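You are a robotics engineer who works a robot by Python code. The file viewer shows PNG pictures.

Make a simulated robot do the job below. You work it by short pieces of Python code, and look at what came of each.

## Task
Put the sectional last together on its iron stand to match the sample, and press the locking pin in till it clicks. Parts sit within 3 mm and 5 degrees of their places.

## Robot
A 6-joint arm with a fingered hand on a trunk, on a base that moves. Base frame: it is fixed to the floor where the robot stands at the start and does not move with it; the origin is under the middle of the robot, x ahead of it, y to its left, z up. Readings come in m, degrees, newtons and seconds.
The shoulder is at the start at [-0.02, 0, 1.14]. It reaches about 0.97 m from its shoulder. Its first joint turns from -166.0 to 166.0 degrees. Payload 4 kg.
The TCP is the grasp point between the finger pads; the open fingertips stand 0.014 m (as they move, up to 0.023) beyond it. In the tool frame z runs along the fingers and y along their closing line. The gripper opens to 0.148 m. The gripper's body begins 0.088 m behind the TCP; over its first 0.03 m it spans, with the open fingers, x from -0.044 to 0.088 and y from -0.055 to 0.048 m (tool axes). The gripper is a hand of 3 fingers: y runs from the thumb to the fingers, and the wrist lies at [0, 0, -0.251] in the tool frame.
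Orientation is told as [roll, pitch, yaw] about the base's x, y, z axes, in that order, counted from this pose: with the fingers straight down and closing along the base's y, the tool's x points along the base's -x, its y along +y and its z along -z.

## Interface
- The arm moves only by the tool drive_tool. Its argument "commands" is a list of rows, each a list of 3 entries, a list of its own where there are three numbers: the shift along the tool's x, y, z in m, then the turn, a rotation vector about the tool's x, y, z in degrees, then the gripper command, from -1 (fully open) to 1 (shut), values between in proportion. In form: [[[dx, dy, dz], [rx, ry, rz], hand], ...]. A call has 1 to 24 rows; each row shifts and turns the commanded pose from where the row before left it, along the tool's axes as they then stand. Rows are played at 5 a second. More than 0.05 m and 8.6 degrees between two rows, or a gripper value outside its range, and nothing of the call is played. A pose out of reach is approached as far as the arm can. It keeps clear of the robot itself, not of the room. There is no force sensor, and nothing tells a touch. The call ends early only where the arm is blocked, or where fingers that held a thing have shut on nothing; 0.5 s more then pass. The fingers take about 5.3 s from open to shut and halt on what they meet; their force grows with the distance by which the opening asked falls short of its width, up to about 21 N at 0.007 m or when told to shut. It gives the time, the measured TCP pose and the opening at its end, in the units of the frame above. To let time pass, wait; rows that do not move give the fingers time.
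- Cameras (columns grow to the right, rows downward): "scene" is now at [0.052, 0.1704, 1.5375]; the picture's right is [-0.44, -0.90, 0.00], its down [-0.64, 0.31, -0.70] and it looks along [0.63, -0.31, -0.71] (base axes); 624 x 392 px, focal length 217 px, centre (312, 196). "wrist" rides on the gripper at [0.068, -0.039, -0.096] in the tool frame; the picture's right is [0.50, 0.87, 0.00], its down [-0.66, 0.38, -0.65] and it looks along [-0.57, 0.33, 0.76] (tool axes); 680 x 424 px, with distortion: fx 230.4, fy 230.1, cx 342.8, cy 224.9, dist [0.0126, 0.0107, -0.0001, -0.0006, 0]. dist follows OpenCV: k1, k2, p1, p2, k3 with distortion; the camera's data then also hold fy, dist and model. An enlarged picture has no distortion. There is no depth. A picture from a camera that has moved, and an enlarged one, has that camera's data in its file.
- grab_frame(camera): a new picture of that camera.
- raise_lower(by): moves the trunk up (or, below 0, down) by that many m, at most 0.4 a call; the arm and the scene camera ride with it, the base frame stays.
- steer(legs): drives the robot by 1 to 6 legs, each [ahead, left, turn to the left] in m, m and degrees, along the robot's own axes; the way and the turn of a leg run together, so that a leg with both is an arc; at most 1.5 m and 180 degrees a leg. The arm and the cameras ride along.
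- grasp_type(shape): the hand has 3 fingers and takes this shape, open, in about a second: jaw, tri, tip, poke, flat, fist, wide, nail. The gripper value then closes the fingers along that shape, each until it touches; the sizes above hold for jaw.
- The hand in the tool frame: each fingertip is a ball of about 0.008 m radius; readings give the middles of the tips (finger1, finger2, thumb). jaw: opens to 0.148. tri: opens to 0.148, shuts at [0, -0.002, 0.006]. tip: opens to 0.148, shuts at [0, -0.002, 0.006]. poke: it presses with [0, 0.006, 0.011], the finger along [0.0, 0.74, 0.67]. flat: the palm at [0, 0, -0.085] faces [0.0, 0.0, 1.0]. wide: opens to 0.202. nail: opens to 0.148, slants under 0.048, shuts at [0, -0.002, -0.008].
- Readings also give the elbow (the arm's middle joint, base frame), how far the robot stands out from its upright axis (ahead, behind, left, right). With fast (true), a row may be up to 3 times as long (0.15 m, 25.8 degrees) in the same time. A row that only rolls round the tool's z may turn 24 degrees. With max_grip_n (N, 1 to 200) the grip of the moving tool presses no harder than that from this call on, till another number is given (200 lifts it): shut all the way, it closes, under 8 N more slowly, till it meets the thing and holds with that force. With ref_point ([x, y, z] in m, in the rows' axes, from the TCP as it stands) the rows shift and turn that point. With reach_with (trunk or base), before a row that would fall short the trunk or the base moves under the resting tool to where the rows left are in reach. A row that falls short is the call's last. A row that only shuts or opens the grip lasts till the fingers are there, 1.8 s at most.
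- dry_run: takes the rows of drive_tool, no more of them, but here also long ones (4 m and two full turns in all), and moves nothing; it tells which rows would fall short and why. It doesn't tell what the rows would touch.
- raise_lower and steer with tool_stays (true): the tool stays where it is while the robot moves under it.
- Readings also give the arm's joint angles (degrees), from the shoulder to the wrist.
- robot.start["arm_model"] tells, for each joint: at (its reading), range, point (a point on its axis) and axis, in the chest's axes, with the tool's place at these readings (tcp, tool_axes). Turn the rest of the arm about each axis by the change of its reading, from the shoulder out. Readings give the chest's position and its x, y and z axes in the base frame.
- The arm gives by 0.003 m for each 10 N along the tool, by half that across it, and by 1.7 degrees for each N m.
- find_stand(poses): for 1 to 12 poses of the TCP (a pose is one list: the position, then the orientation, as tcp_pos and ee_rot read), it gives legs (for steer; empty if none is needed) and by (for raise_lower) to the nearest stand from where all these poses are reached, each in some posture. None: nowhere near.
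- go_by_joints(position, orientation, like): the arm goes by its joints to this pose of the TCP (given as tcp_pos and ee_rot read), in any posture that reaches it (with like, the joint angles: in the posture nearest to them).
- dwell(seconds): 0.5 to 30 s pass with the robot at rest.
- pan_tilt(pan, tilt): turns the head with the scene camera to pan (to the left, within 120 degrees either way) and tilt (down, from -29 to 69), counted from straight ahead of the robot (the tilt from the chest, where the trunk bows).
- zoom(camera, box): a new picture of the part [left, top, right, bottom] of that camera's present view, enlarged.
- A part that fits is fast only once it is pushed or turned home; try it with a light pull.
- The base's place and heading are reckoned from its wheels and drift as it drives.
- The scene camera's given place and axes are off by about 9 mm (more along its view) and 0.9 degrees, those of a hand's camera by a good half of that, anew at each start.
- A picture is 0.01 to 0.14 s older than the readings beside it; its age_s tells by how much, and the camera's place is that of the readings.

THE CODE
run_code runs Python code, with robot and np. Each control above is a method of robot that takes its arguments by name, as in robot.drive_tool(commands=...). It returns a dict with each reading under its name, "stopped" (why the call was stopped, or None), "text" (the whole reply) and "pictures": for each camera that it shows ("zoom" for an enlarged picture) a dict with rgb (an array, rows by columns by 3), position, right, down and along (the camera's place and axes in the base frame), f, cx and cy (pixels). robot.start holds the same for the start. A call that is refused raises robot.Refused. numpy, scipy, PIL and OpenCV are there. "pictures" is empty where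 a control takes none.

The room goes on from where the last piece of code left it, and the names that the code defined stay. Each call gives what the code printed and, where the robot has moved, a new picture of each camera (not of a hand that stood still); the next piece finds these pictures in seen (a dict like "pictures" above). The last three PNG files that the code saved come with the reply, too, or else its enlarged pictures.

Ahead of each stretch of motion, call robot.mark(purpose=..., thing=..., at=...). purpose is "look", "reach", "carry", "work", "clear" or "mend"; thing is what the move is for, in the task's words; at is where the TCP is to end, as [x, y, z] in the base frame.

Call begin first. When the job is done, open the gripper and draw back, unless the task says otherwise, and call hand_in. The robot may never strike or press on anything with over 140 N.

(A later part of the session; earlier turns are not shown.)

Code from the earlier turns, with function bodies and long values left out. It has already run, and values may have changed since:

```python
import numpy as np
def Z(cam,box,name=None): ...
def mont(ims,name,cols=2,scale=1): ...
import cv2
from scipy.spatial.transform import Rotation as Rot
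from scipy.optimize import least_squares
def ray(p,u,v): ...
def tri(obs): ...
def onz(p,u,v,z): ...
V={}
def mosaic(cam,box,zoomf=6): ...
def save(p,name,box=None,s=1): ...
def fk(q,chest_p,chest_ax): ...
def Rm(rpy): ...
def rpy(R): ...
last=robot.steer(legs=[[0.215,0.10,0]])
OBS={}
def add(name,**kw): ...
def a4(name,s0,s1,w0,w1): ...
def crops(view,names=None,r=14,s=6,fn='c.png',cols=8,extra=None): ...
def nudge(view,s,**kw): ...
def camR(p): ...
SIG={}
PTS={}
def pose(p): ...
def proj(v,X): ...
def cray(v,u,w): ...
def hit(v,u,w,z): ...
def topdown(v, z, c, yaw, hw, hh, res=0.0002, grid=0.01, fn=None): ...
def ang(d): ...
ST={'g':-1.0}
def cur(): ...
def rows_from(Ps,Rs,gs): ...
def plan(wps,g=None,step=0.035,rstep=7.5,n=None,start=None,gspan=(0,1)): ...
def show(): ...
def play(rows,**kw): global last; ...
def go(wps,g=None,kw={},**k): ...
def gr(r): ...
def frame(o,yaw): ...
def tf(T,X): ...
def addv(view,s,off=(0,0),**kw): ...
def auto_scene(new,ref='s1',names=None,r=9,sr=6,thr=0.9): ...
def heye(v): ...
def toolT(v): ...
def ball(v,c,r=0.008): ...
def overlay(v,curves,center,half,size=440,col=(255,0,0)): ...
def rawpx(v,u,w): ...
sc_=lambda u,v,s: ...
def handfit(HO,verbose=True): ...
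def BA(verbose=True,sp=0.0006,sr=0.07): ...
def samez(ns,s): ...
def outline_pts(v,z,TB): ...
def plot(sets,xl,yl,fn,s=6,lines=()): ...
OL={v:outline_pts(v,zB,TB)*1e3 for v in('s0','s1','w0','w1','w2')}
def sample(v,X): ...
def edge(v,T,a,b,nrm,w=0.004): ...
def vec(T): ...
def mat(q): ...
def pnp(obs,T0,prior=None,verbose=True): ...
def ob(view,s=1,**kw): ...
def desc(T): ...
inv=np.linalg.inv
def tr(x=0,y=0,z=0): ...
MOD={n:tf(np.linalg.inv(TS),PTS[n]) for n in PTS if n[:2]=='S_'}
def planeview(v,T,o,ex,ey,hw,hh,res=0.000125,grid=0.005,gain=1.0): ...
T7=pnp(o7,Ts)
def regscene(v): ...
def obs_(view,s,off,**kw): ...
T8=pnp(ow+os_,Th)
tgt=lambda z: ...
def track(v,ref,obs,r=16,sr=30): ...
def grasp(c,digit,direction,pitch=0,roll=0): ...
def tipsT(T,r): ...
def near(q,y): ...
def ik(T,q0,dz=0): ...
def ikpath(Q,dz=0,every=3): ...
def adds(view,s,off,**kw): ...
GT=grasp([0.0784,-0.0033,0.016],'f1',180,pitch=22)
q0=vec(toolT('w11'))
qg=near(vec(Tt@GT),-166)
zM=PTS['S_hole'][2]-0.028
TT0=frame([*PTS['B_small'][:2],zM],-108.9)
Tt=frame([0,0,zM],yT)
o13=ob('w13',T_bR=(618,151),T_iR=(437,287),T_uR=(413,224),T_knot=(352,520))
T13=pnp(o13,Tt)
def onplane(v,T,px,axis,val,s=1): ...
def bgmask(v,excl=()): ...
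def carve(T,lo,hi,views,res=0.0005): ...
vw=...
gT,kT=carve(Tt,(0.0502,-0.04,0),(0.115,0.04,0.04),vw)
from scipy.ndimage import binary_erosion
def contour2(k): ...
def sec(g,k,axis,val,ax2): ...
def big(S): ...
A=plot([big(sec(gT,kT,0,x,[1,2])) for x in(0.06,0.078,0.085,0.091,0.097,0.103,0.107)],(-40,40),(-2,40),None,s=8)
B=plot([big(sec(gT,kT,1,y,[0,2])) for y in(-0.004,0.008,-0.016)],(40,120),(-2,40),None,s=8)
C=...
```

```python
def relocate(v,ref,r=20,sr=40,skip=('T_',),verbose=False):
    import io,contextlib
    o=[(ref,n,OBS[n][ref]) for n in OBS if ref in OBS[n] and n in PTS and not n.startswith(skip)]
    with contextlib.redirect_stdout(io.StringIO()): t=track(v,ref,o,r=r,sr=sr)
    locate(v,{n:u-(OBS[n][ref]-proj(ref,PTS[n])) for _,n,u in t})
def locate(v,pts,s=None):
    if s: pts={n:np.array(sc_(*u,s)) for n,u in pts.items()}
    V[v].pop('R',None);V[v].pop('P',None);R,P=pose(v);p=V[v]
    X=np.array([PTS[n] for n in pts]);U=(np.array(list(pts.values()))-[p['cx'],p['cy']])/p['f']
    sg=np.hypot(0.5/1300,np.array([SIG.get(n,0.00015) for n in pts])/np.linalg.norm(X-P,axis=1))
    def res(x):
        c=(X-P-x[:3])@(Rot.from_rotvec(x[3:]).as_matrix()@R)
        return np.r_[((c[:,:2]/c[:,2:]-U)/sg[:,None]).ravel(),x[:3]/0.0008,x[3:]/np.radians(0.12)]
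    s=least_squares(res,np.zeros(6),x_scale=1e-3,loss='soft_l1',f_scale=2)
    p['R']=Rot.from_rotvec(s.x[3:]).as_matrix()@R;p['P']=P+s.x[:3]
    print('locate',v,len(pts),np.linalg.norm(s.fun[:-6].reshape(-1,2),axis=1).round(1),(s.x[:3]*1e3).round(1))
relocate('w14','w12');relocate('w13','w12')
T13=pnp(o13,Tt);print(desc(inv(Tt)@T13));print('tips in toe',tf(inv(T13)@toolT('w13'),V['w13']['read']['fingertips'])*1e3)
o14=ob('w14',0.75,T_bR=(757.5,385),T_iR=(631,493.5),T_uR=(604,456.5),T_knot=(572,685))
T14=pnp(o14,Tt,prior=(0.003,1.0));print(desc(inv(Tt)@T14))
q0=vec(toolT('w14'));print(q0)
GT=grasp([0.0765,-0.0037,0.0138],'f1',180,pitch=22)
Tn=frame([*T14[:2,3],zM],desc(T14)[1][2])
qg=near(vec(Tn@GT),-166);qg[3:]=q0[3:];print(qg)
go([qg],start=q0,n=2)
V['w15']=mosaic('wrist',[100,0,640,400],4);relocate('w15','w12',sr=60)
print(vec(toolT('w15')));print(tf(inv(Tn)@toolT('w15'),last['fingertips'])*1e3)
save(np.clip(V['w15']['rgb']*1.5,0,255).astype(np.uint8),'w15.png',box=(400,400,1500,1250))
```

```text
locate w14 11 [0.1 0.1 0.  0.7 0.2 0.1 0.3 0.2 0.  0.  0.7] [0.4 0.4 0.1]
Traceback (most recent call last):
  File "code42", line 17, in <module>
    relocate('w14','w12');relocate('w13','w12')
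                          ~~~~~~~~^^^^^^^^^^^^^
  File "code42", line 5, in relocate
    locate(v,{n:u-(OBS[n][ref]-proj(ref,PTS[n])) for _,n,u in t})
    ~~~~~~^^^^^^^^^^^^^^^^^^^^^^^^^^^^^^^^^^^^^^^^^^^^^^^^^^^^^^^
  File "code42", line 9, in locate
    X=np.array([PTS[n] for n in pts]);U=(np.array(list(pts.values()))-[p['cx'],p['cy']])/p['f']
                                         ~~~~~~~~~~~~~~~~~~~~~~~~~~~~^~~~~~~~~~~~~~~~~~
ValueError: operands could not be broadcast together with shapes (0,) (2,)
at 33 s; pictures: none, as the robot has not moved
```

```python
o14=ob('w14',0.75,T_bR=(757.5,385),T_iR=(631,493.5),T_uR=(604,456.5),T_knot=(572,685))
T14=pnp(o14,Tt,prior=(0.003,1.0));print(desc(inv(Tt)@T14))
q0=vec(toolT('w14'));print(q0)
GT=grasp([0.0765,-0.0037,0.0138],'f1',180,pitch=22)
Tn=frame([*T14[:2,3],zM],desc(T14)[1][2])
qg=near(vec(Tn@GT),-166);qg[3:]=q0[3:];print(qg)
assert np.linalg.norm(qg[:3]-q0[:3])<0.006
go([qg],start=q0,n=2)
V['w15']=mosaic('wrist',[100,0,640,400],4);relocate('w15','w12',sr=60)
print(vec(toolT('w15')));print(tf(inv(Tn)@toolT('w15'),last['fingertips'])*1e3)
save(np.clip(V['w15']['rgb']*1.5,0,255).astype(np.uint8),'w15.png',box=(400,400,1500,1250))
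```

```text
pnp res [0.3 0.5 0.4 0.2]
(array([-1.13,  1.4 ,  0.74]), array([0.53, 0.64, 0.05]))
[   0.7156    0.027     0.8963   11.2633   19.0697 -164.3585]
[   0.7183    0.025     0.8938   11.2633   19.0697 -164.3585]
{'stopped': None, 'clock': 33.6, 'tcp_pos': [0.7177, 0.0234, 0.8949], 'ee_rot': [11.2, 18.9, -164.4], 'opening': 0.0677, 'fingertips': [[0.0363, 0.0212, 0.0058], [-0.0356, 0.0202, 0.0055], [-0.0005, -0.0418, 0.0049]], 'joint angles': [6.8, 29.1, 0.0, 118.2, -31.6, 5.2, 100.9], 'chest position': [0.1646, 0.0996, 1.1428]}
locate w15 11 [0.3 0.4 0.1 0.  0.6 0.2 0.2 0.1 0.3 0.3 0.3] [ 0.2 -0.8  0.1]
[   0.7166    0.0252    0.8956   11.3634   18.8946 -164.4087]
[[ 39.2785  -3.0183  31.5032]
 [ 97.7945  31.7484   8.3118]
 [ 98.2042 -39.4981   8.677 ]]
at 34 s; pictures: scene, wrist, w15.png
```

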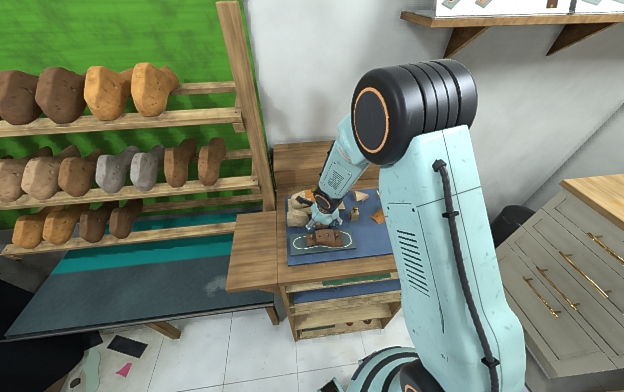

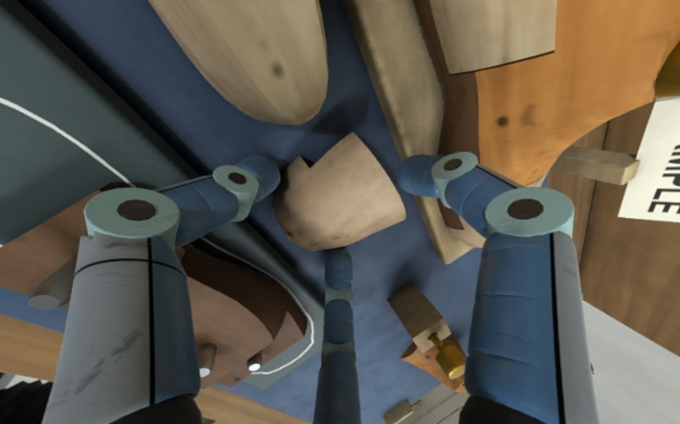

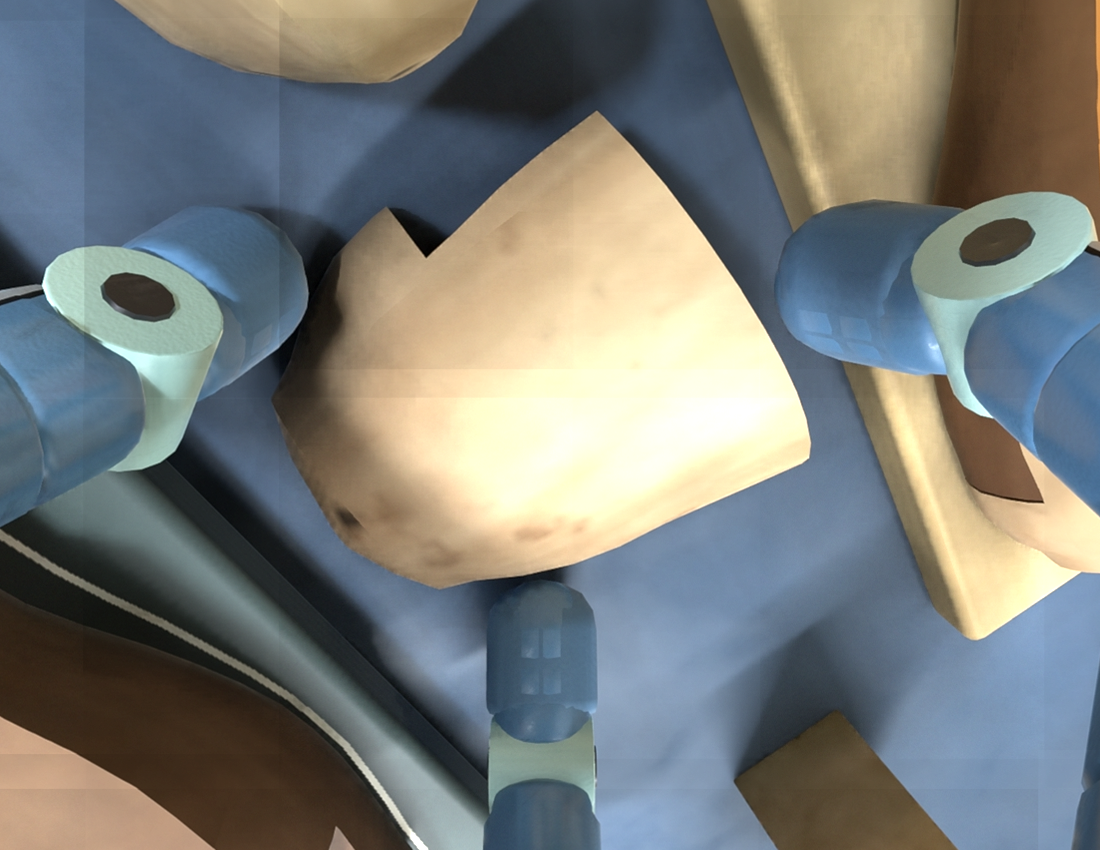

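```python
def wrow(dw,g,v=None,rot=(0,0,0)):
    R=Rm(last['ee_rot']);return [[float(x) for x in R.T@np.array(dw)],[float(x) for x in R.T@np.array(rot)],float(g)]
bk=-Tn[:3,0]
play([wrow(bk*0.002,gr(0.042)),wrow(bk*0.001+[0,0,-0.0004],1),wrow([0,0,-0.0006],1),wrow([0,0,0],1),wrow([0,0,0],1),wrow([0,0,0],1)],max_grip_n=8)
V['w16']=mosaic('wrist',[100,0,640,400],4);relocate('w16','w12',sr=90)
print(vec(toolT('w16')));print(tf(inv(Tn)@toolT('w16'),last['fingertips'])*1e3)
save(np.clip(V['w16']['rgb']*1.2,0,255).astype(np.uint8),'w16.png',box=(400,400,1500,1250))
```

```text
{'stopped': None, 'clock': 35.1, 'tcp_pos': [0.7202, 0.0228, 0.8938], 'ee_rot': [11.2, 19.1, -164.4], 'opening': 0.0522, 'fingertips': [[0.0279, 0.0165, 0.006], [-0.0292, 0.0181, 0.005], [0.0, -0.0316, 0.0057]], 'joint angles': [6.9, 29.6, 0.0, 117.5, -29.8, 5.2, 99.0], 'chest position': [0.1651, 0.0994, 1.1428]}
locate w16 9 [0.1 0.3 0.2 0.2 0.4 0.4 0.4 0.4 0.5] [ 0.1  1.1 -0.5]
[   0.721     0.0241    0.894    11.2356   19.0867 -164.3484]
[[ 43.6691  -3.1286  26.2456]
 [ 89.2421  26.5794   8.7955]
 [ 88.3741 -31.0609   8.5436]]
at 35 s; pictures: scene, wrist, w16.png
```

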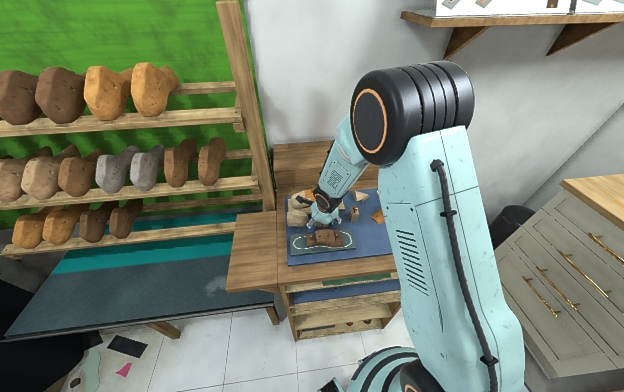

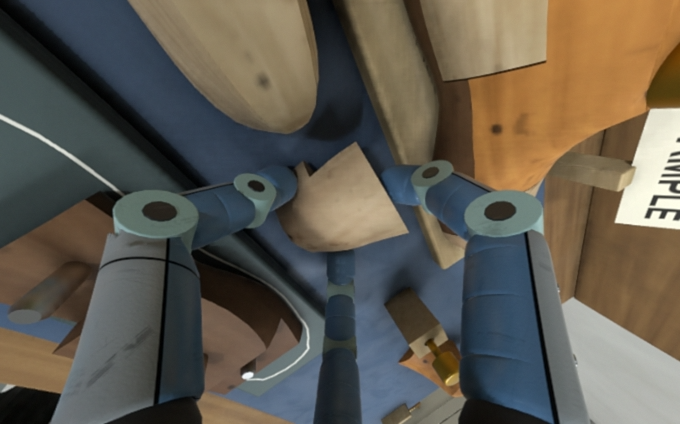

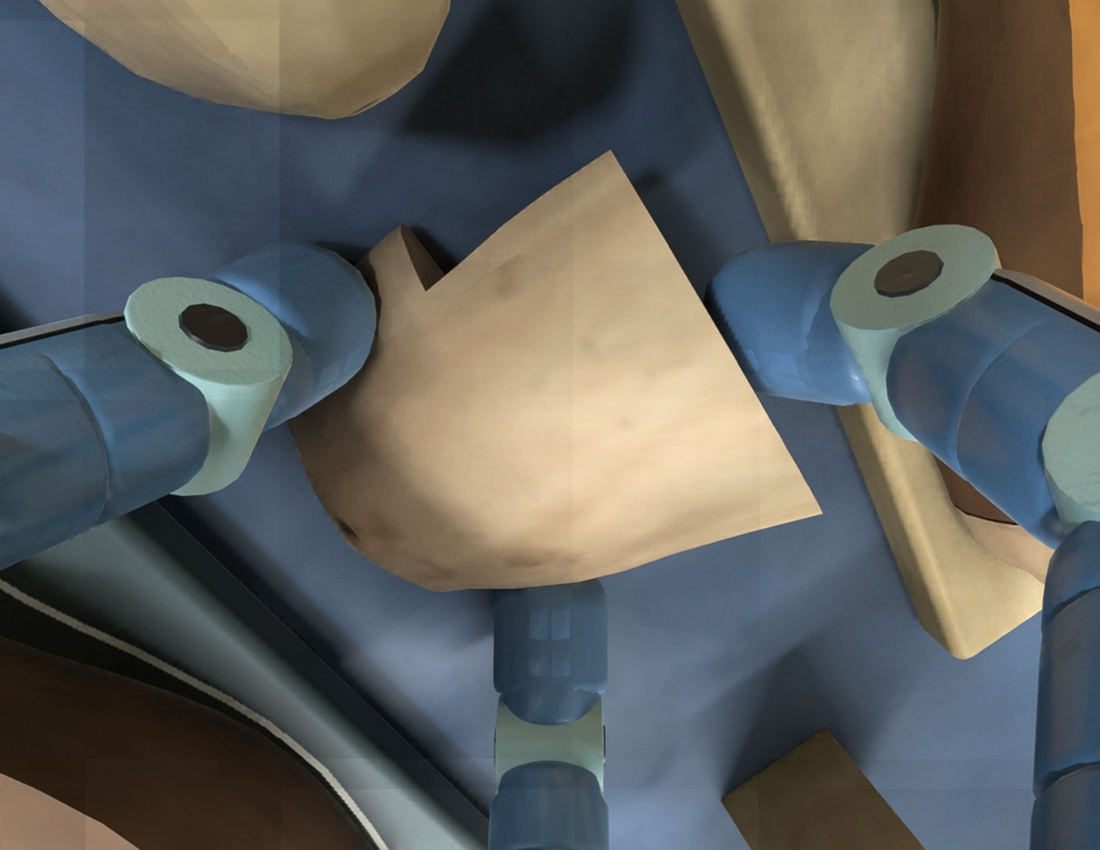

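```python
o16=obs_('w16',1,(400,400),T_bR=(610,149.5),T_iR=(426,292),T_uR=(402,224),T_knot=(345,529))
T16=pnp(o16,Tt);print(desc(inv(Tn)@T16))
print('tips in toe',tf(inv(T16)@toolT('w16'),last['fingertips'])*1e3)
print({n:(tf(inv(Tn)@T16,MOD[n])*1e3).round(1).tolist() for n in('T_bR','T_bL','T_uR','T_knot')})
print('cam in toe',tf(inv(T16),pose('w16')[1])*1e3,tf(inv(T13),pose('w13')[1])*1e3)
print(onplane('w12',Tt,[(595,454.5),(603,465),(613,478),(623,491.5)],0,0.0771,.75)*1e3)
```

```text
pnp res [0.2 0.3 0.1 0.2]
(array([-3.58,  1.14, 13.32]), array([-1.82,  9.47,  0.21]))
tips in toe [[ 44.4615  -5.0975  20.3657]
 [ 92.3933  24.7336  11.6126]
 [ 91.3673 -32.8605   9.3578]]
{'T_bR': [48.4, -30.0, 20.0], 'T_bL': [48.3, 32.0, 19.2], 'T_uR': [72.8, -32.5, 1.9], 'T_knot': [104.2, -7.3, 12.8]}
cam in toe [ 57.8627 -72.8016 120.1084] [ 61.1297 -71.6476 126.6802]
[[ 77.1    -32.5346  -5.0736]
 [ 77.1    -30.7796  -2.6918]
 [ 77.1    -28.9271   1.1624]
 [ 77.1    -25.8618   1.2676]]
at 35 s; pictures: none, as the robot has not moved
```

```python
robot.mark(purpose='carry',thing='round toe section onto the sole',at=[0.614,0.0,0.915])
play([wrow([0,0,0.0015],1),wrow([0,0,0.0025],1)])
V['w17']=mosaic('wrist',[100,0,640,400],4);relocate('w17','w12',sr=90)
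print(vec(toolT('w17')))
o17=track('w17','w16',o16,r=20,sr=40)
save(np.clip(V['w17']['rgb']*1.2,0,255).astype(np.uint8),'w17.png',box=(400,400,1500,1250))
print('sole in hand',(inv(T7)@toolT('w7'))[:3,3]*1e3,(inv(T8)@toolT('w8'))[:3,3]*1e3)
```

```text
{'stopped': None, 'clock': 35.9, 'tcp_pos': [0.7218, 0.0228, 0.8976], 'ee_rot': [11.2, 18.9, -164.3], 'opening': 0.0515, 'fingertips': [[0.0274, 0.0165, 0.0052], [-0.0299, 0.0168, 0.0053], [-0.0001, -0.0312, 0.0048]], 'joint angles': [6.9, 29.2, 0.0, 117.5, -27.6, 5.7, 96.7], 'chest position': [0.165, 0.0994, 1.1428]}
locate w17 10 [0.1 1.3 0.2 0.5 0.2 0.2 0.1 0.3 0.1 0.5] [-0.8  1.2 -0.2]
[   0.7205    0.0242    0.8967   11.1951   18.9732 -164.4083]
T_bR [-7.1 -0.2]; T_iR [-4.8 -4.9]; T_uR [-1.8 -5.6]; T_knot [ -3.  -11.9]; 
sole in hand [44.2814  3.7116 14.0166] [44.6779  3.3234 14.6995]
at 36 s; pictures: scene, wrist, w17.png
```

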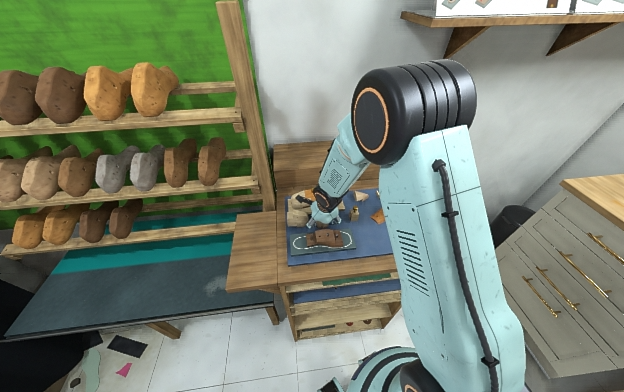

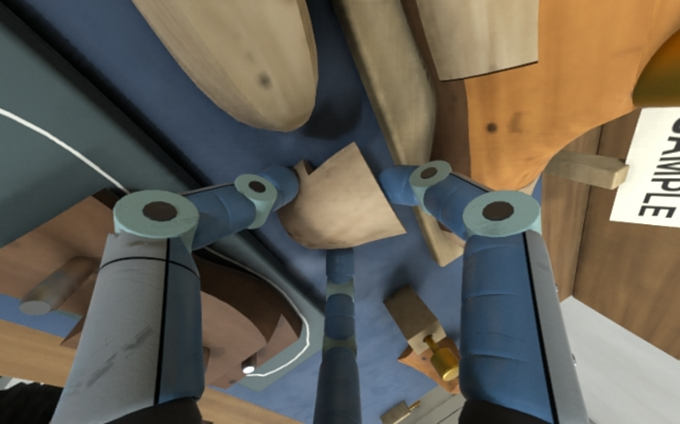

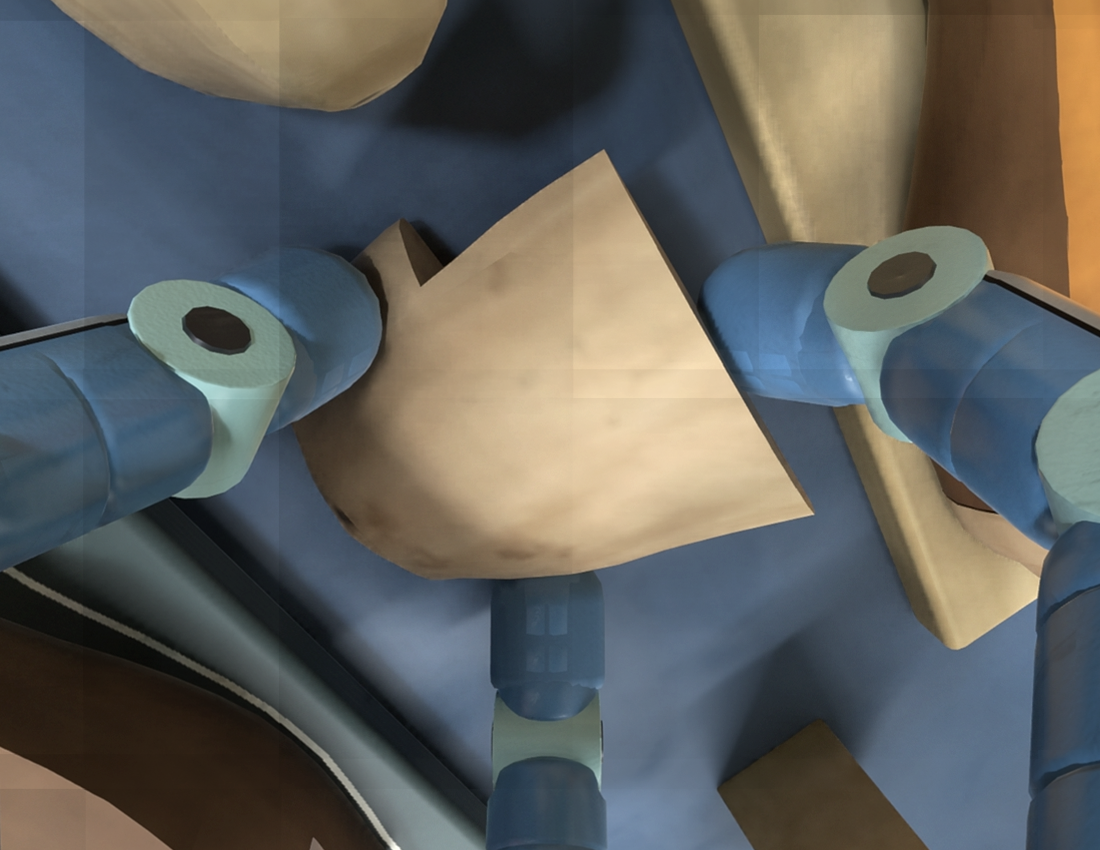

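```python
T17=pnp(o17,T16);print(desc(inv(Tn)@T17))
print('tips in toe',tf(inv(T17)@toolT('w17'),last['fingertips'])*1e3)
print({n:(tf(inv(Tn)@T17,MOD[n])*1e3).round(1).tolist() for n in('T_bR','T_bL','T_uR','T_knot')})
print('cam in toe',tf(inv(T17),pose('w17')[1])*1e3)
ims=[]
for v in('w17','w16'):
    tp=tf(toolT(v),V[v]['read']['fingertips'])
    ims+=[overlay(v,[ball(v,t)],t,0.018) for t in tp]
mont([np.clip(i*1.4,0,255).astype(np.uint8) for i in ims],'m1.png',cols=3)
```

```text
pnp res [0.5 0.4 0.4 0.4]
(array([-3.05,  1.3 , 15.17]), array([-2.18, 10.88,  0.1 ]))
tips in toe [[ 44.2753  -5.1091  22.8897]
 [ 93.0047  23.8016  14.3451]
 [ 90.9514 -32.6491  13.1641]]
{'T_bR': [49.1, -29.9, 20.8], 'T_bL': [49.0, 32.2, 19.5], 'T_uR': [73.0, -32.5, 2.0], 'T_knot': [104.7, -7.2, 12.1]}
cam in toe [ 54.4481 -73.691  121.7943]
at 36 s; pictures: m1.png
```

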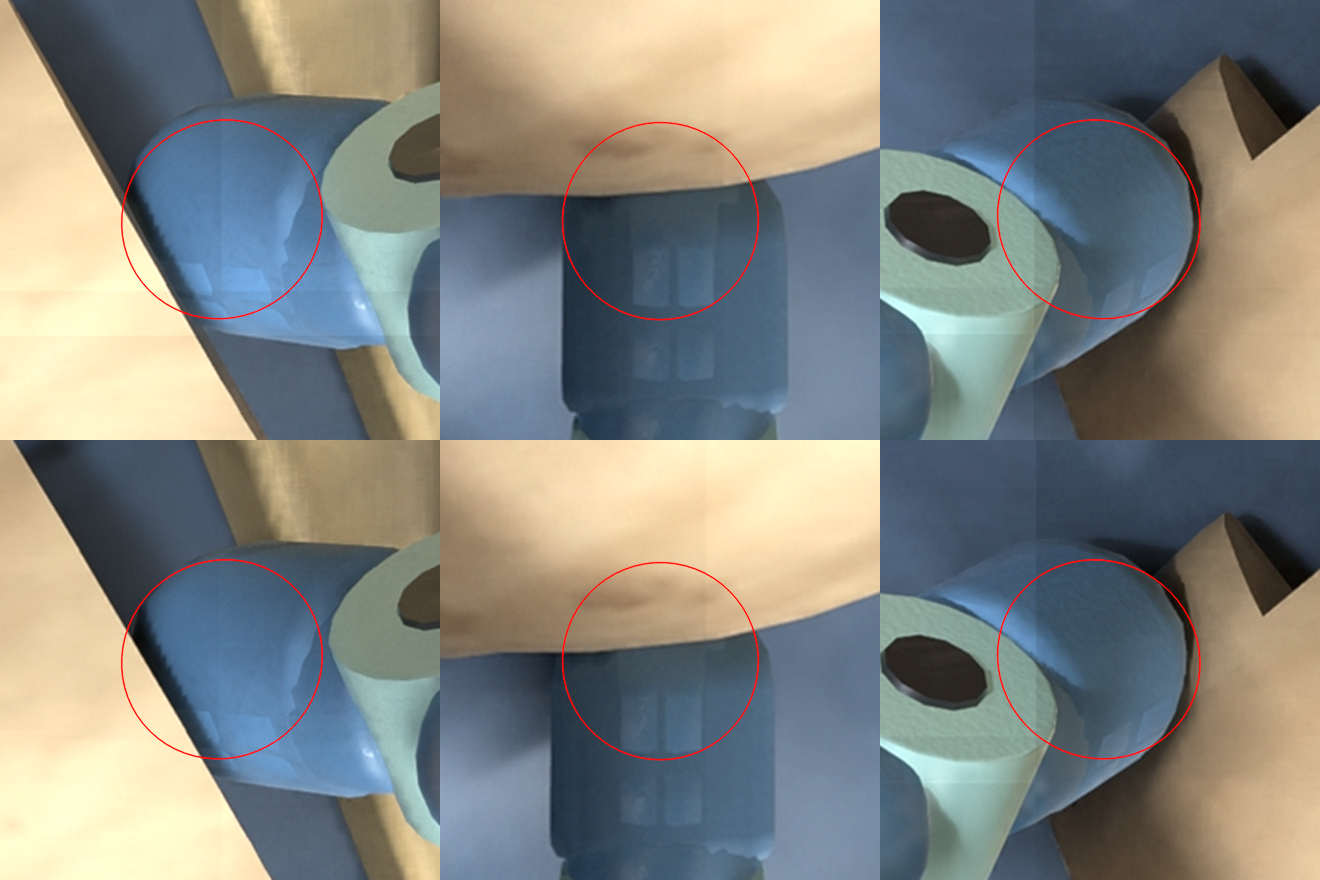

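```python
def about(p,axis,deg):
    M=np.eye(4);M[:3,:3]=Rot.from_rotvec(np.array(axis)*np.radians(deg)).as_matrix();M[:3,3]=p-M[:3,:3]@p;return M
piv=tf(T17,[0.0771,-0.003,0]);fw=Tn[:3,0];ay=Tn[:3,1]
print('pivot',tf(inv(TT0),piv)*1e3)
H0=toolT('w17');shift=0.018
Hs=[]
for u in(0,0.1,0.28,0.5,0.72,0.9,1):
    dz=-0.0025*min(1,u/0.4)-0.0007*u
    Hs.append(tr(*(fw*shift*u+[0,0,dz]))@about(piv,ay,-27*u)@H0)
for H in Hs[::2]: print(tf(inv(TT0)@H,last['fingertips']).ravel()*1e3)
print('open',tf(inv(TT0),tipsT(Hs[-1],0.0435)).ravel()*1e3)
rows=rows_from([H[:3,3] for H in Hs],[H[:3,:3] for H in Hs],[1]*len(Hs))
print(robot.dry_run(commands=rows)['text']);_=ikpath([near(vec(H),-165) for H in Hs],every=1)
```

```text
pivot [ 7.2768 93.1046  0.7186]
[  4.581  120.9015  29.4574  35.5175  76.4285  10.79   -20.9557  75.3019  12.1297]
[  4.6569 119.4019  23.5912  35.6975  72.8753  11.1356 -20.7839  71.9097  12.2358]
[  4.8332 115.9223  15.5301  35.9514  67.8624  13.2304 -20.5394  67.0824  13.9173]
[  4.9854 112.9182  10.4598  36.0971  64.9865  14.702  -20.3973  64.2787  15.1094]
open [  3.8798 124.2839   8.6443  44.4549  61.0598  14.3712 -30.8117  57.6558  14.4637]
every row is in reach
fingertips at the last pose, as now bent (base frame): [[0.744, 0.016, 0.885], [0.689, 0.001, 0.889], [0.707, 0.056, 0.889]]
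[[7, 29, 118, -28, 6, 98], [7, 29, 116, -13, 10, 82], [7, 31, 112, -4, 17, 73], [8, 32, 107, -1, 26, 69], [8, 35, 102, 1, 35, 67], [9, 37, 97, 2, 42, 66], [9, 38, 94, 2, 46, 66], [9, 38, 94, 2, 46, 66]]
at 36 s; pictures: scene, wrist
```

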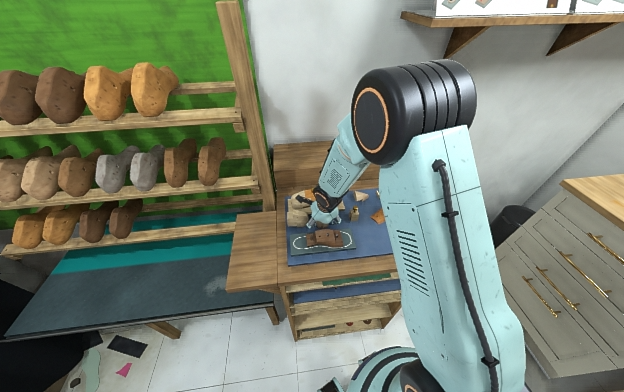

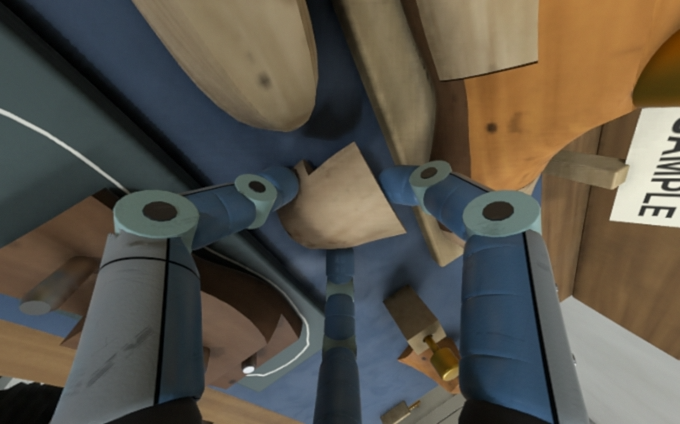

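```python
Hs=[]
for u in(0,0.03,0.09,0.18,0.3,0.43,0.56,0.69,0.82,0.93,1):
    dz=-0.0025*min(1,u/0.4)-0.0007*u
    Hs.append(tr(*(fw*0.019*u+[0,0,dz]))@about(piv,ay,-27*u)@H0)
rows=rows_from([H[:3,3] for H in Hs],[H[:3,:3] for H in Hs],[1]*len(Hs))
robot.mark(purpose='mend',thing='round toe section (rock it back for a lower grip)',at=[float(x) for x in Hs[-1][:3,3]])
play(rows);print(vec(Hs[-1]))
V['w18']=mosaic('wrist',[100,0,640,400],4)
save(V['w18'],'w18.png',s=0.75);Z('scene',[280,195,360,245],'z.png')
```

```text
{'stopped': None, 'clock': 38.3, 'tcp_pos': [0.7143, 0.0247, 0.8944], 'ee_rot': [-2.4, -3.8, -166.0], 'opening': 0.0499, 'fingertips': [[0.0269, 0.015, 0.005], [-0.0261, 0.0152, 0.0048], [-0.0003, -0.029, 0.0044]], 'joint angles': [8.9, 37.8, 0.0, 94.6, 2.5, 45.6, 65.7], 'chest position': [0.1661, 0.0997, 1.1431]}
[   0.7121    0.0267    0.8929   -2.604    -4.3594 -166.209 ]
at 38 s; pictures: scene, wrist, w18.png, z.png
```

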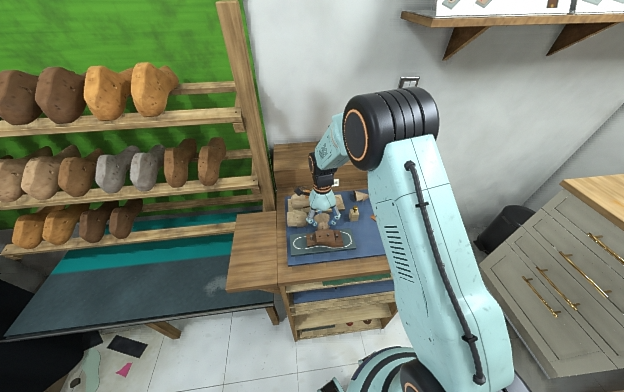

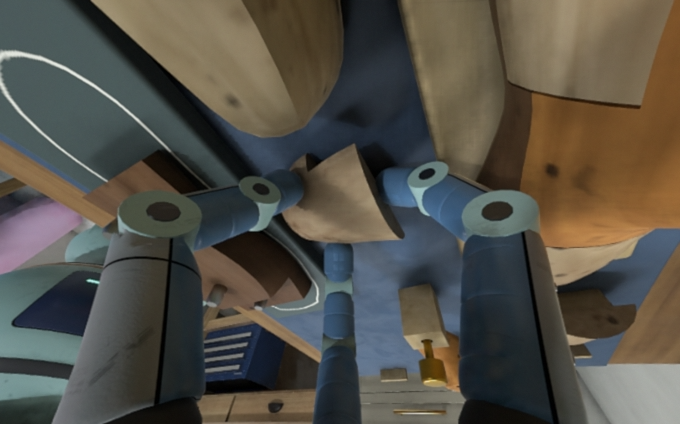

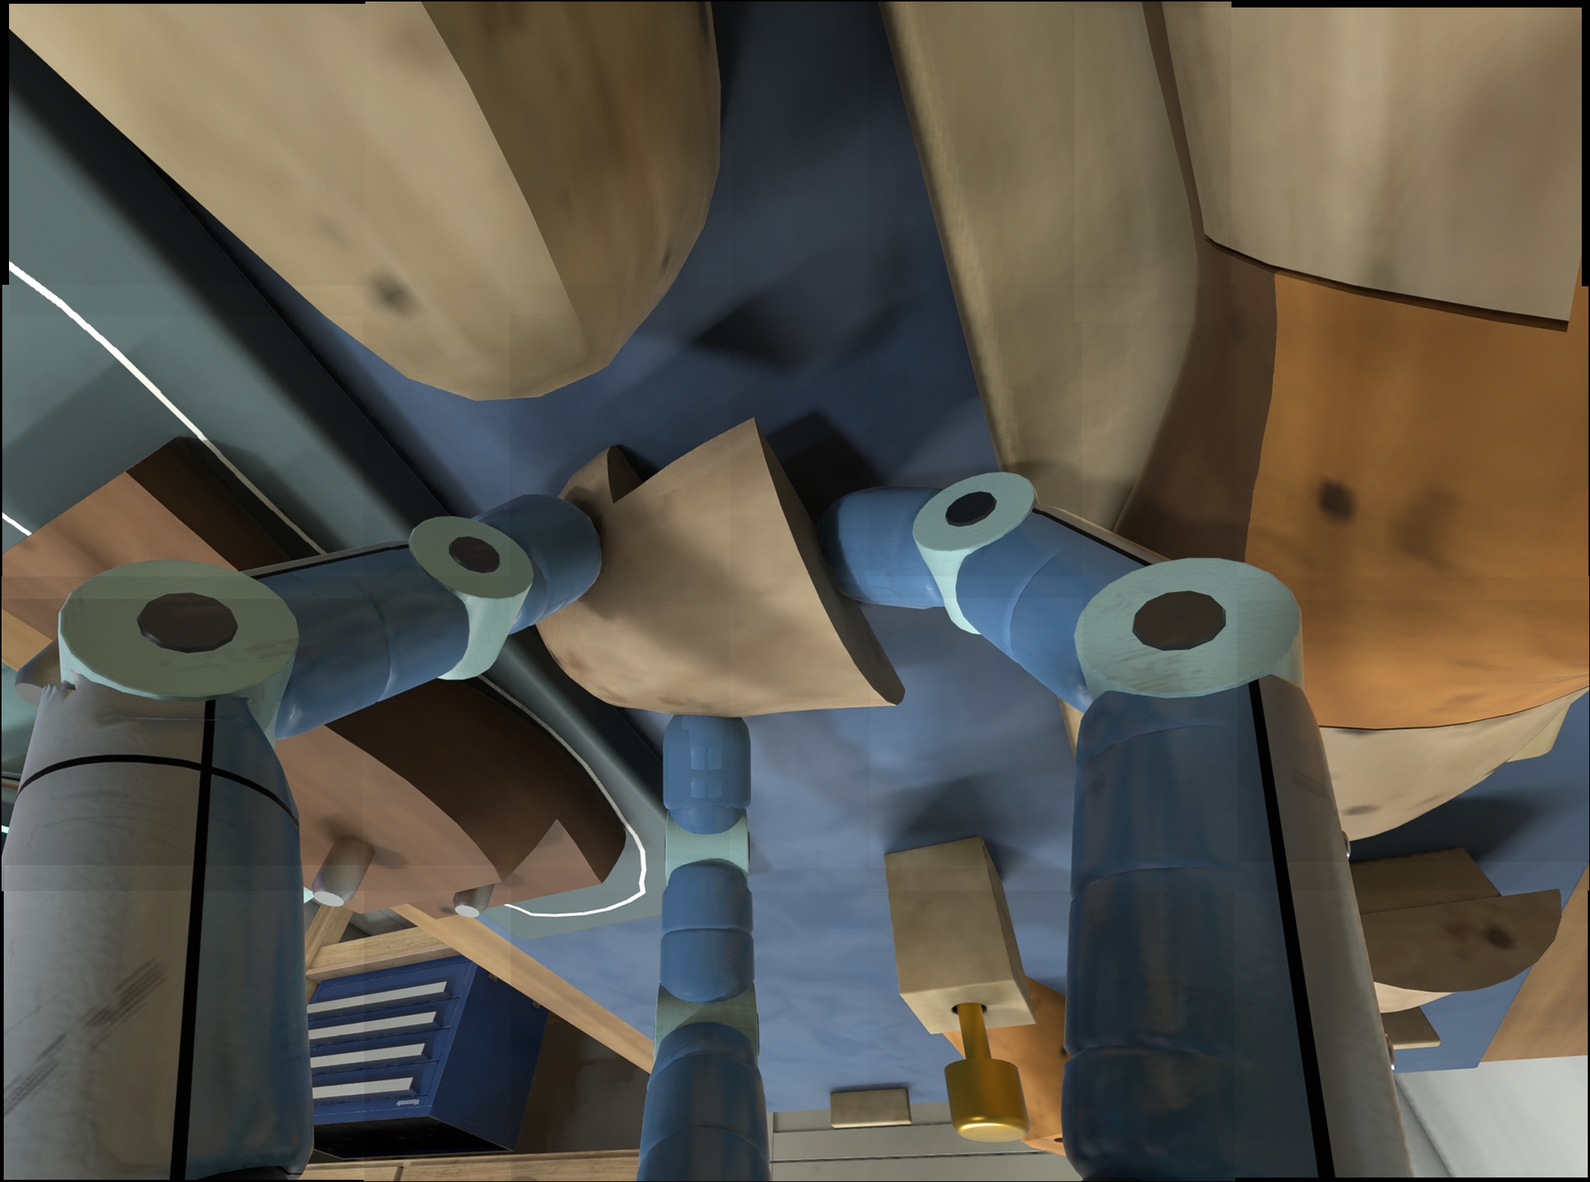

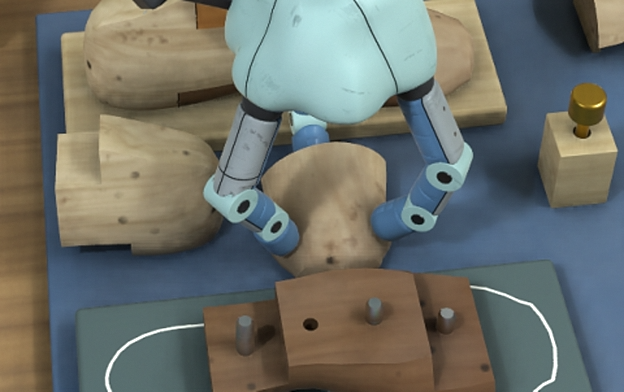

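```python
def scene(v):
    V[v]=mosaic('scene',[275,172,445,280]);relocate(v,'s1',r=9,sr=14,skip=SKIP)
SKIP=('T_','S_','B_')
scene('s18')
locate('w18',dict(H_k5=(391,293),M_knot=(1336,499),M_c3=(1205,237),M_c5=(1568,326),O_cL=(643,892),A_pI=(329,899),A_pT=(467,911),box_NL=(901,994),box_NR=(928,1034),P_top=(993,1132),M_k2=(1358,811)),0.75)
print(vec(toolT('w18')))
o18=ob('w18',0.75,T_bR=(755,417),T_iR=(614,503))
save(V['s18'],'s18.png',box=(180,200,380,380),s=5)
save(np.clip(V['w18']['rgb']*1.5,0,255).astype(np.uint8),'w18.png',box=(650,500,1300,1000),s=2)
```

```text
locate s18 20 [0.5 0.1 0.1 0.1 0.1 0.1 0.1 0.3 0.1 0.1 0.3 0.2 0.8 0.  0.1 0.4 0.1 0.1 0.1 0.4] [ 0.  -0.3 -0.1]
locate w18 11 [1.1 1.4 1.7 1.6 0.4 2.2 0.8 0.4 1.3 0.6 8.5] [-1.7  0.  -0.6]
[   0.7129    0.0258    0.8952   -2.4271   -3.9781 -166.0596]
at 38 s; pictures: s18.png, w18.png
```

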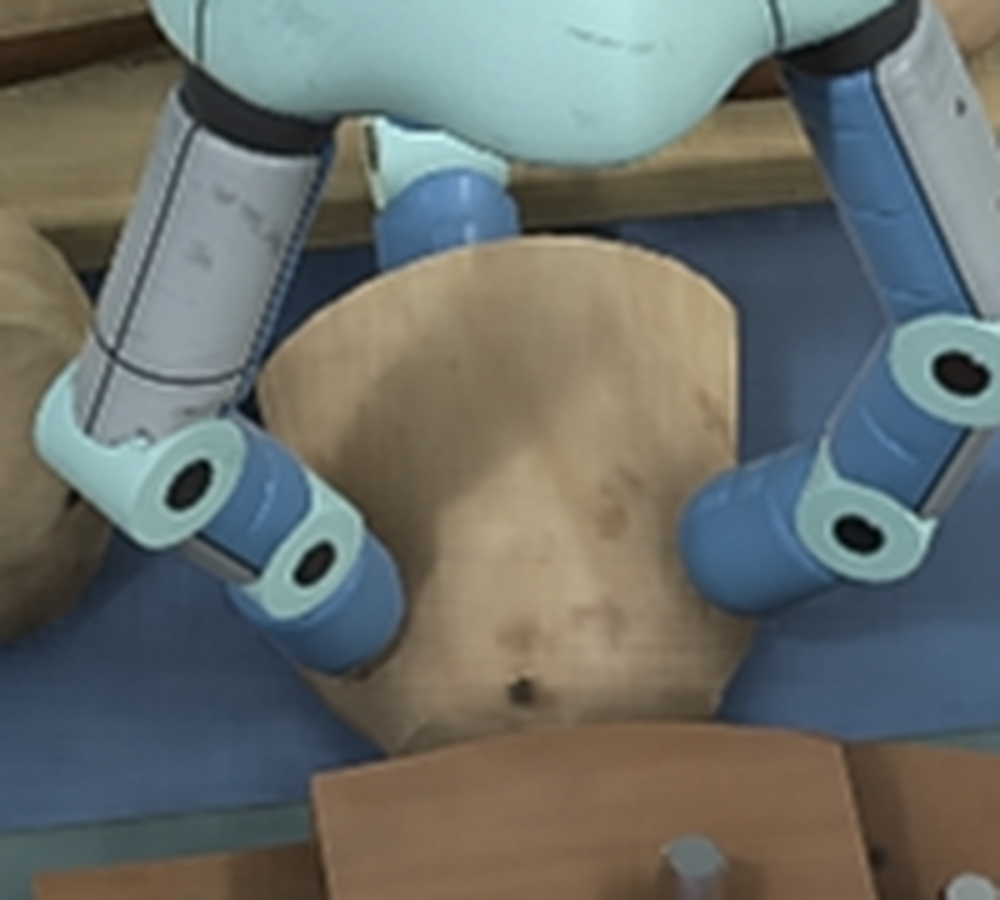

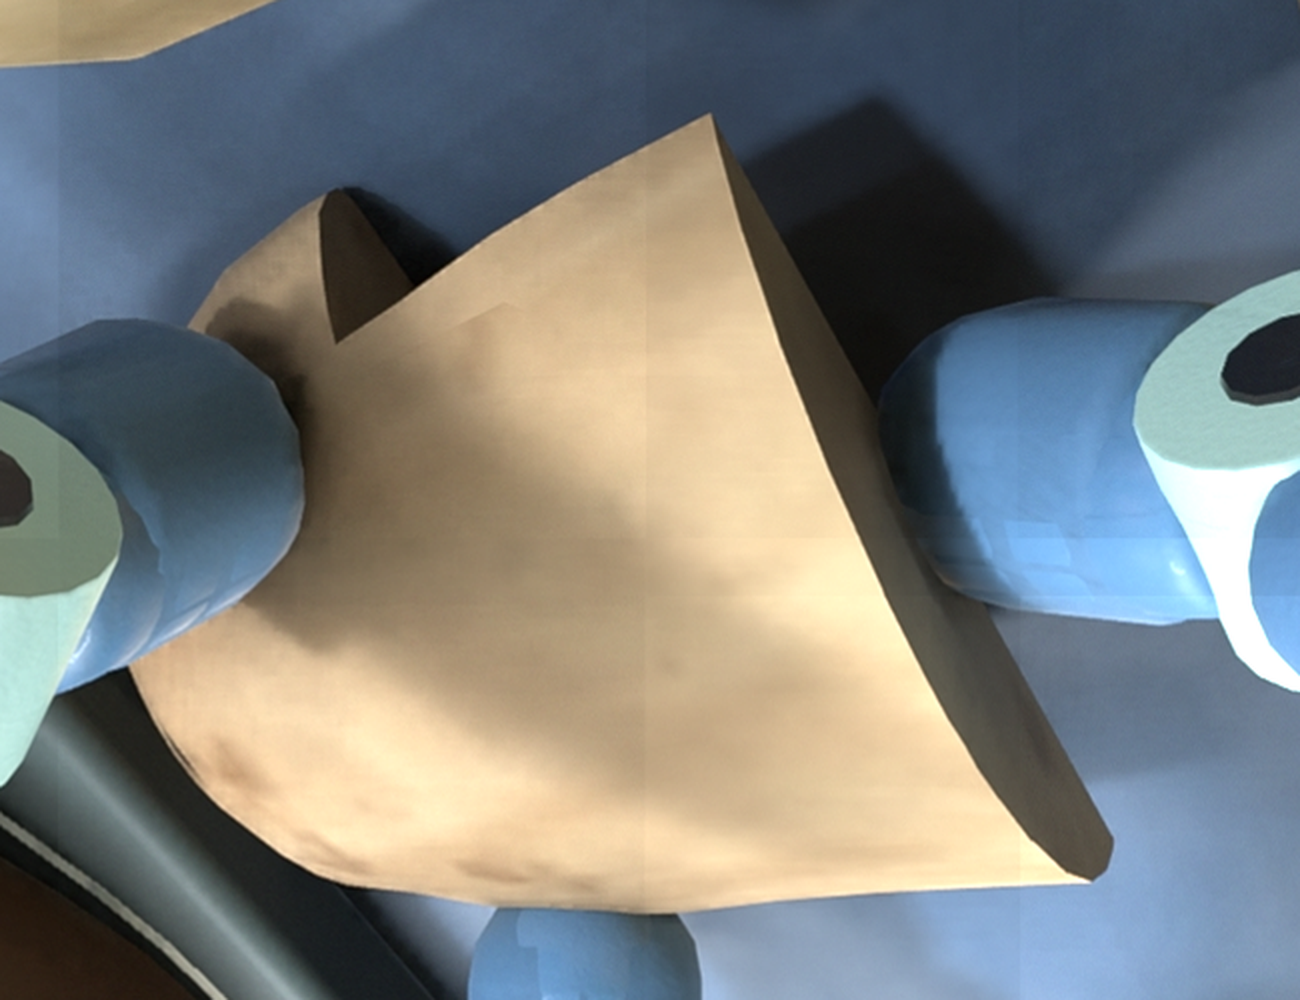

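```python
o18=obs_('w18',2,(650,500),T_bR=(711,113),T_iR=(336,344),T_bL=(1114,840))+obs_('s18',5,(180,200),T_knot=(521,691),T_bR=(256,381),T_bL=(738,312))
T18=pnp(o18,T17);print(desc(inv(Tn)@T18))
print('tips in toe',tf(inv(T18)@toolT('w18'),last['fingertips'])*1e3)
print({n:(tf(inv(TT0)@T18,MOD[n])*1e3).round(1).tolist() for n in('T_bR','T_bL','T_uR','T_knot')})
print('tips',tf(inv(TT0)@toolT('w18'),last['fingertips'])*1e3)
print(onplane('w18',T18,[((650*2+u)/2,(500*2+v)/2) for u,v in[(340,189),(327,196),(320,210),(321,260),(328,305),(336,344),(410,285)]],0,0.0771)*1e3)
tp=tf(toolT('w18'),last['fingertips'])
mont([np.clip(overlay(v,[ball(v,t)],t,0.018)*1.4,0,255).astype(np.uint8) for v in('w18','s18') for t in tp],'m1.png',cols=3)
```

```text
pnp res [4.3 2.1 0.4 2.2 0.9 2. ]
(array([8.5 , 1.14, 0.32]), array([ 0.02,  0.26, -0.17]))
tips in toe [[ 45.3253  -4.3752  13.2529]
 [ 90.9303  22.322   17.3177]
 [ 90.6702 -28.8555  17.8086]]
{'T_bR': [-22.7, 105.7, 14.2], 'T_bL': [39.3, 108.4, 15.4], 'T_uR': [-23.5, 78.7, 0.1], 'T_knot': [2.4, 50.6, 16.8]}
tips [[  4.5174 111.7999  13.3667]
 [ 33.3579  67.5015  17.2345]
 [-17.7738  65.3194  17.7106]]
[[ 77.1    -34.491    2.0527]
 [ 77.1    -35.1851   4.3143]
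 [ 77.1    -35.2587   6.3839]
 [ 77.1    -33.8059  10.4856]
 [ 77.1    -32.1303  13.3873]
 [ 77.1    -30.5718  15.6499]
 [ 77.1    -26.5358   1.744 ]]
at 38 s; pictures: m1.png
```

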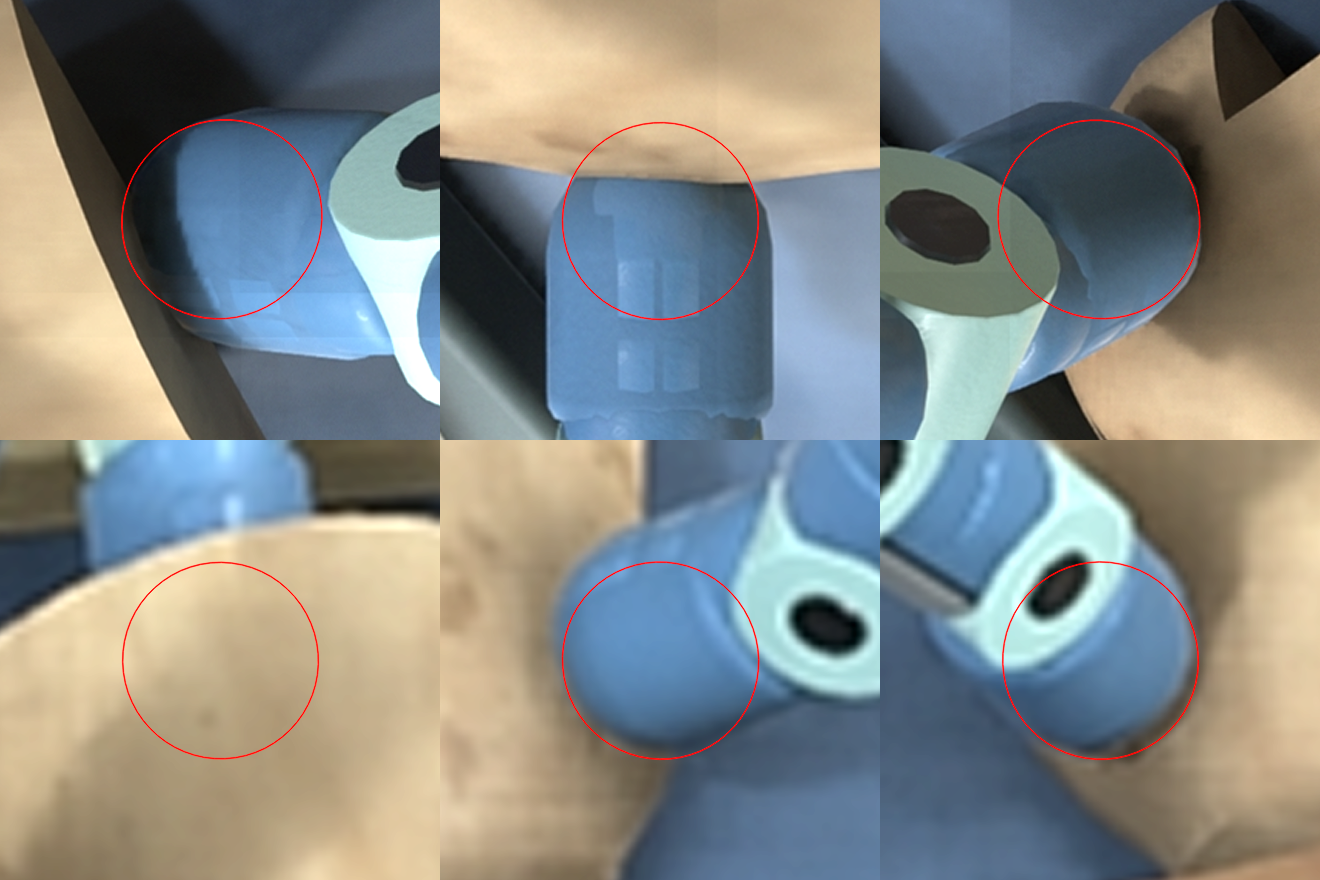

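```python
Tf=frame([*(T18[:3,3]+fw*0.0035)[:2],zM],desc(T18)[1][2])
Hc=Hs[-1];qc=near(vec(Hc),-166);Rh=Hc[:3,:3]
def by_ball(dx,z,r=0.042,y=-0.0035):
    B=tf(Tf,[0.0771+dx*1e-3,y,z*1e-3]);return np.r_[B-Rh@[.866*r,.5*r,.006],qc[3:]]
robot.mark(purpose='mend',thing='round toe section (tip it back for a lower grip)',at=[float(x) for x in by_ball(-49,24)[:3]])
q1=qc+np.r_[fw*0.0035,0,0,0]
rA,_=plan([q1],start=qc,n=2)
ST['g']=gr(0.042)
rB,QB=plan([by_ball(-43,30),by_ball(-36,45),by_ball(-22,47)],start=q1,n=6)
rC,QC=plan([by_ball(-23,42),by_ball(-29,38),by_ball(-35,32.5),by_ball(-39,28.3),by_ball(-45,27.5),by_ball(-49,24)],start=QB[-1],n=8)
play(rA+[[[0,0,0],[0,0,0],gr(0.042)]]+rB+rC);print(QC[-1])
V['w19']=mosaic('wrist',[100,0,640,400],4);scene('s19')
save(np.clip(V['w19']['rgb']*1.3,0,255).astype(np.uint8),'w19.png',s=0.75);save(V['s19'],'s19.png',box=(180,200,380,380),s=5)
```

```text
{'stopped': None, 'clock': 42.6, 'tcp_pos': [0.7169, 0.0251, 0.9082], 'ee_rot': [-2.5, -4.1, -166.0], 'opening': 0.0688, 'fingertips': [[0.0371, 0.0213, 0.0067], [-0.0365, 0.021, 0.0048], [-0.0003, -0.0416, 0.0051]], 'joint angles': [9.0, 36.8, 0.0, 93.8, 2.4, 47.5, 65.7], 'chest position': [0.1661, 0.0997, 1.1431]}
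[   0.7155    0.0247    0.9081   -2.604    -4.3594 -166.209 ]
locate s19 19 [0.8 0.4 0.1 0.2 0.1 0.1 0.1 0.3 0.4 0.1 0.3 0.1 0.1 0.3 0.5 0.2 0.3 0.2 0.4] [ 0.  -0.2 -0.2]
at 43 s; pictures: scene, wrist, w19.png, s19.png
```

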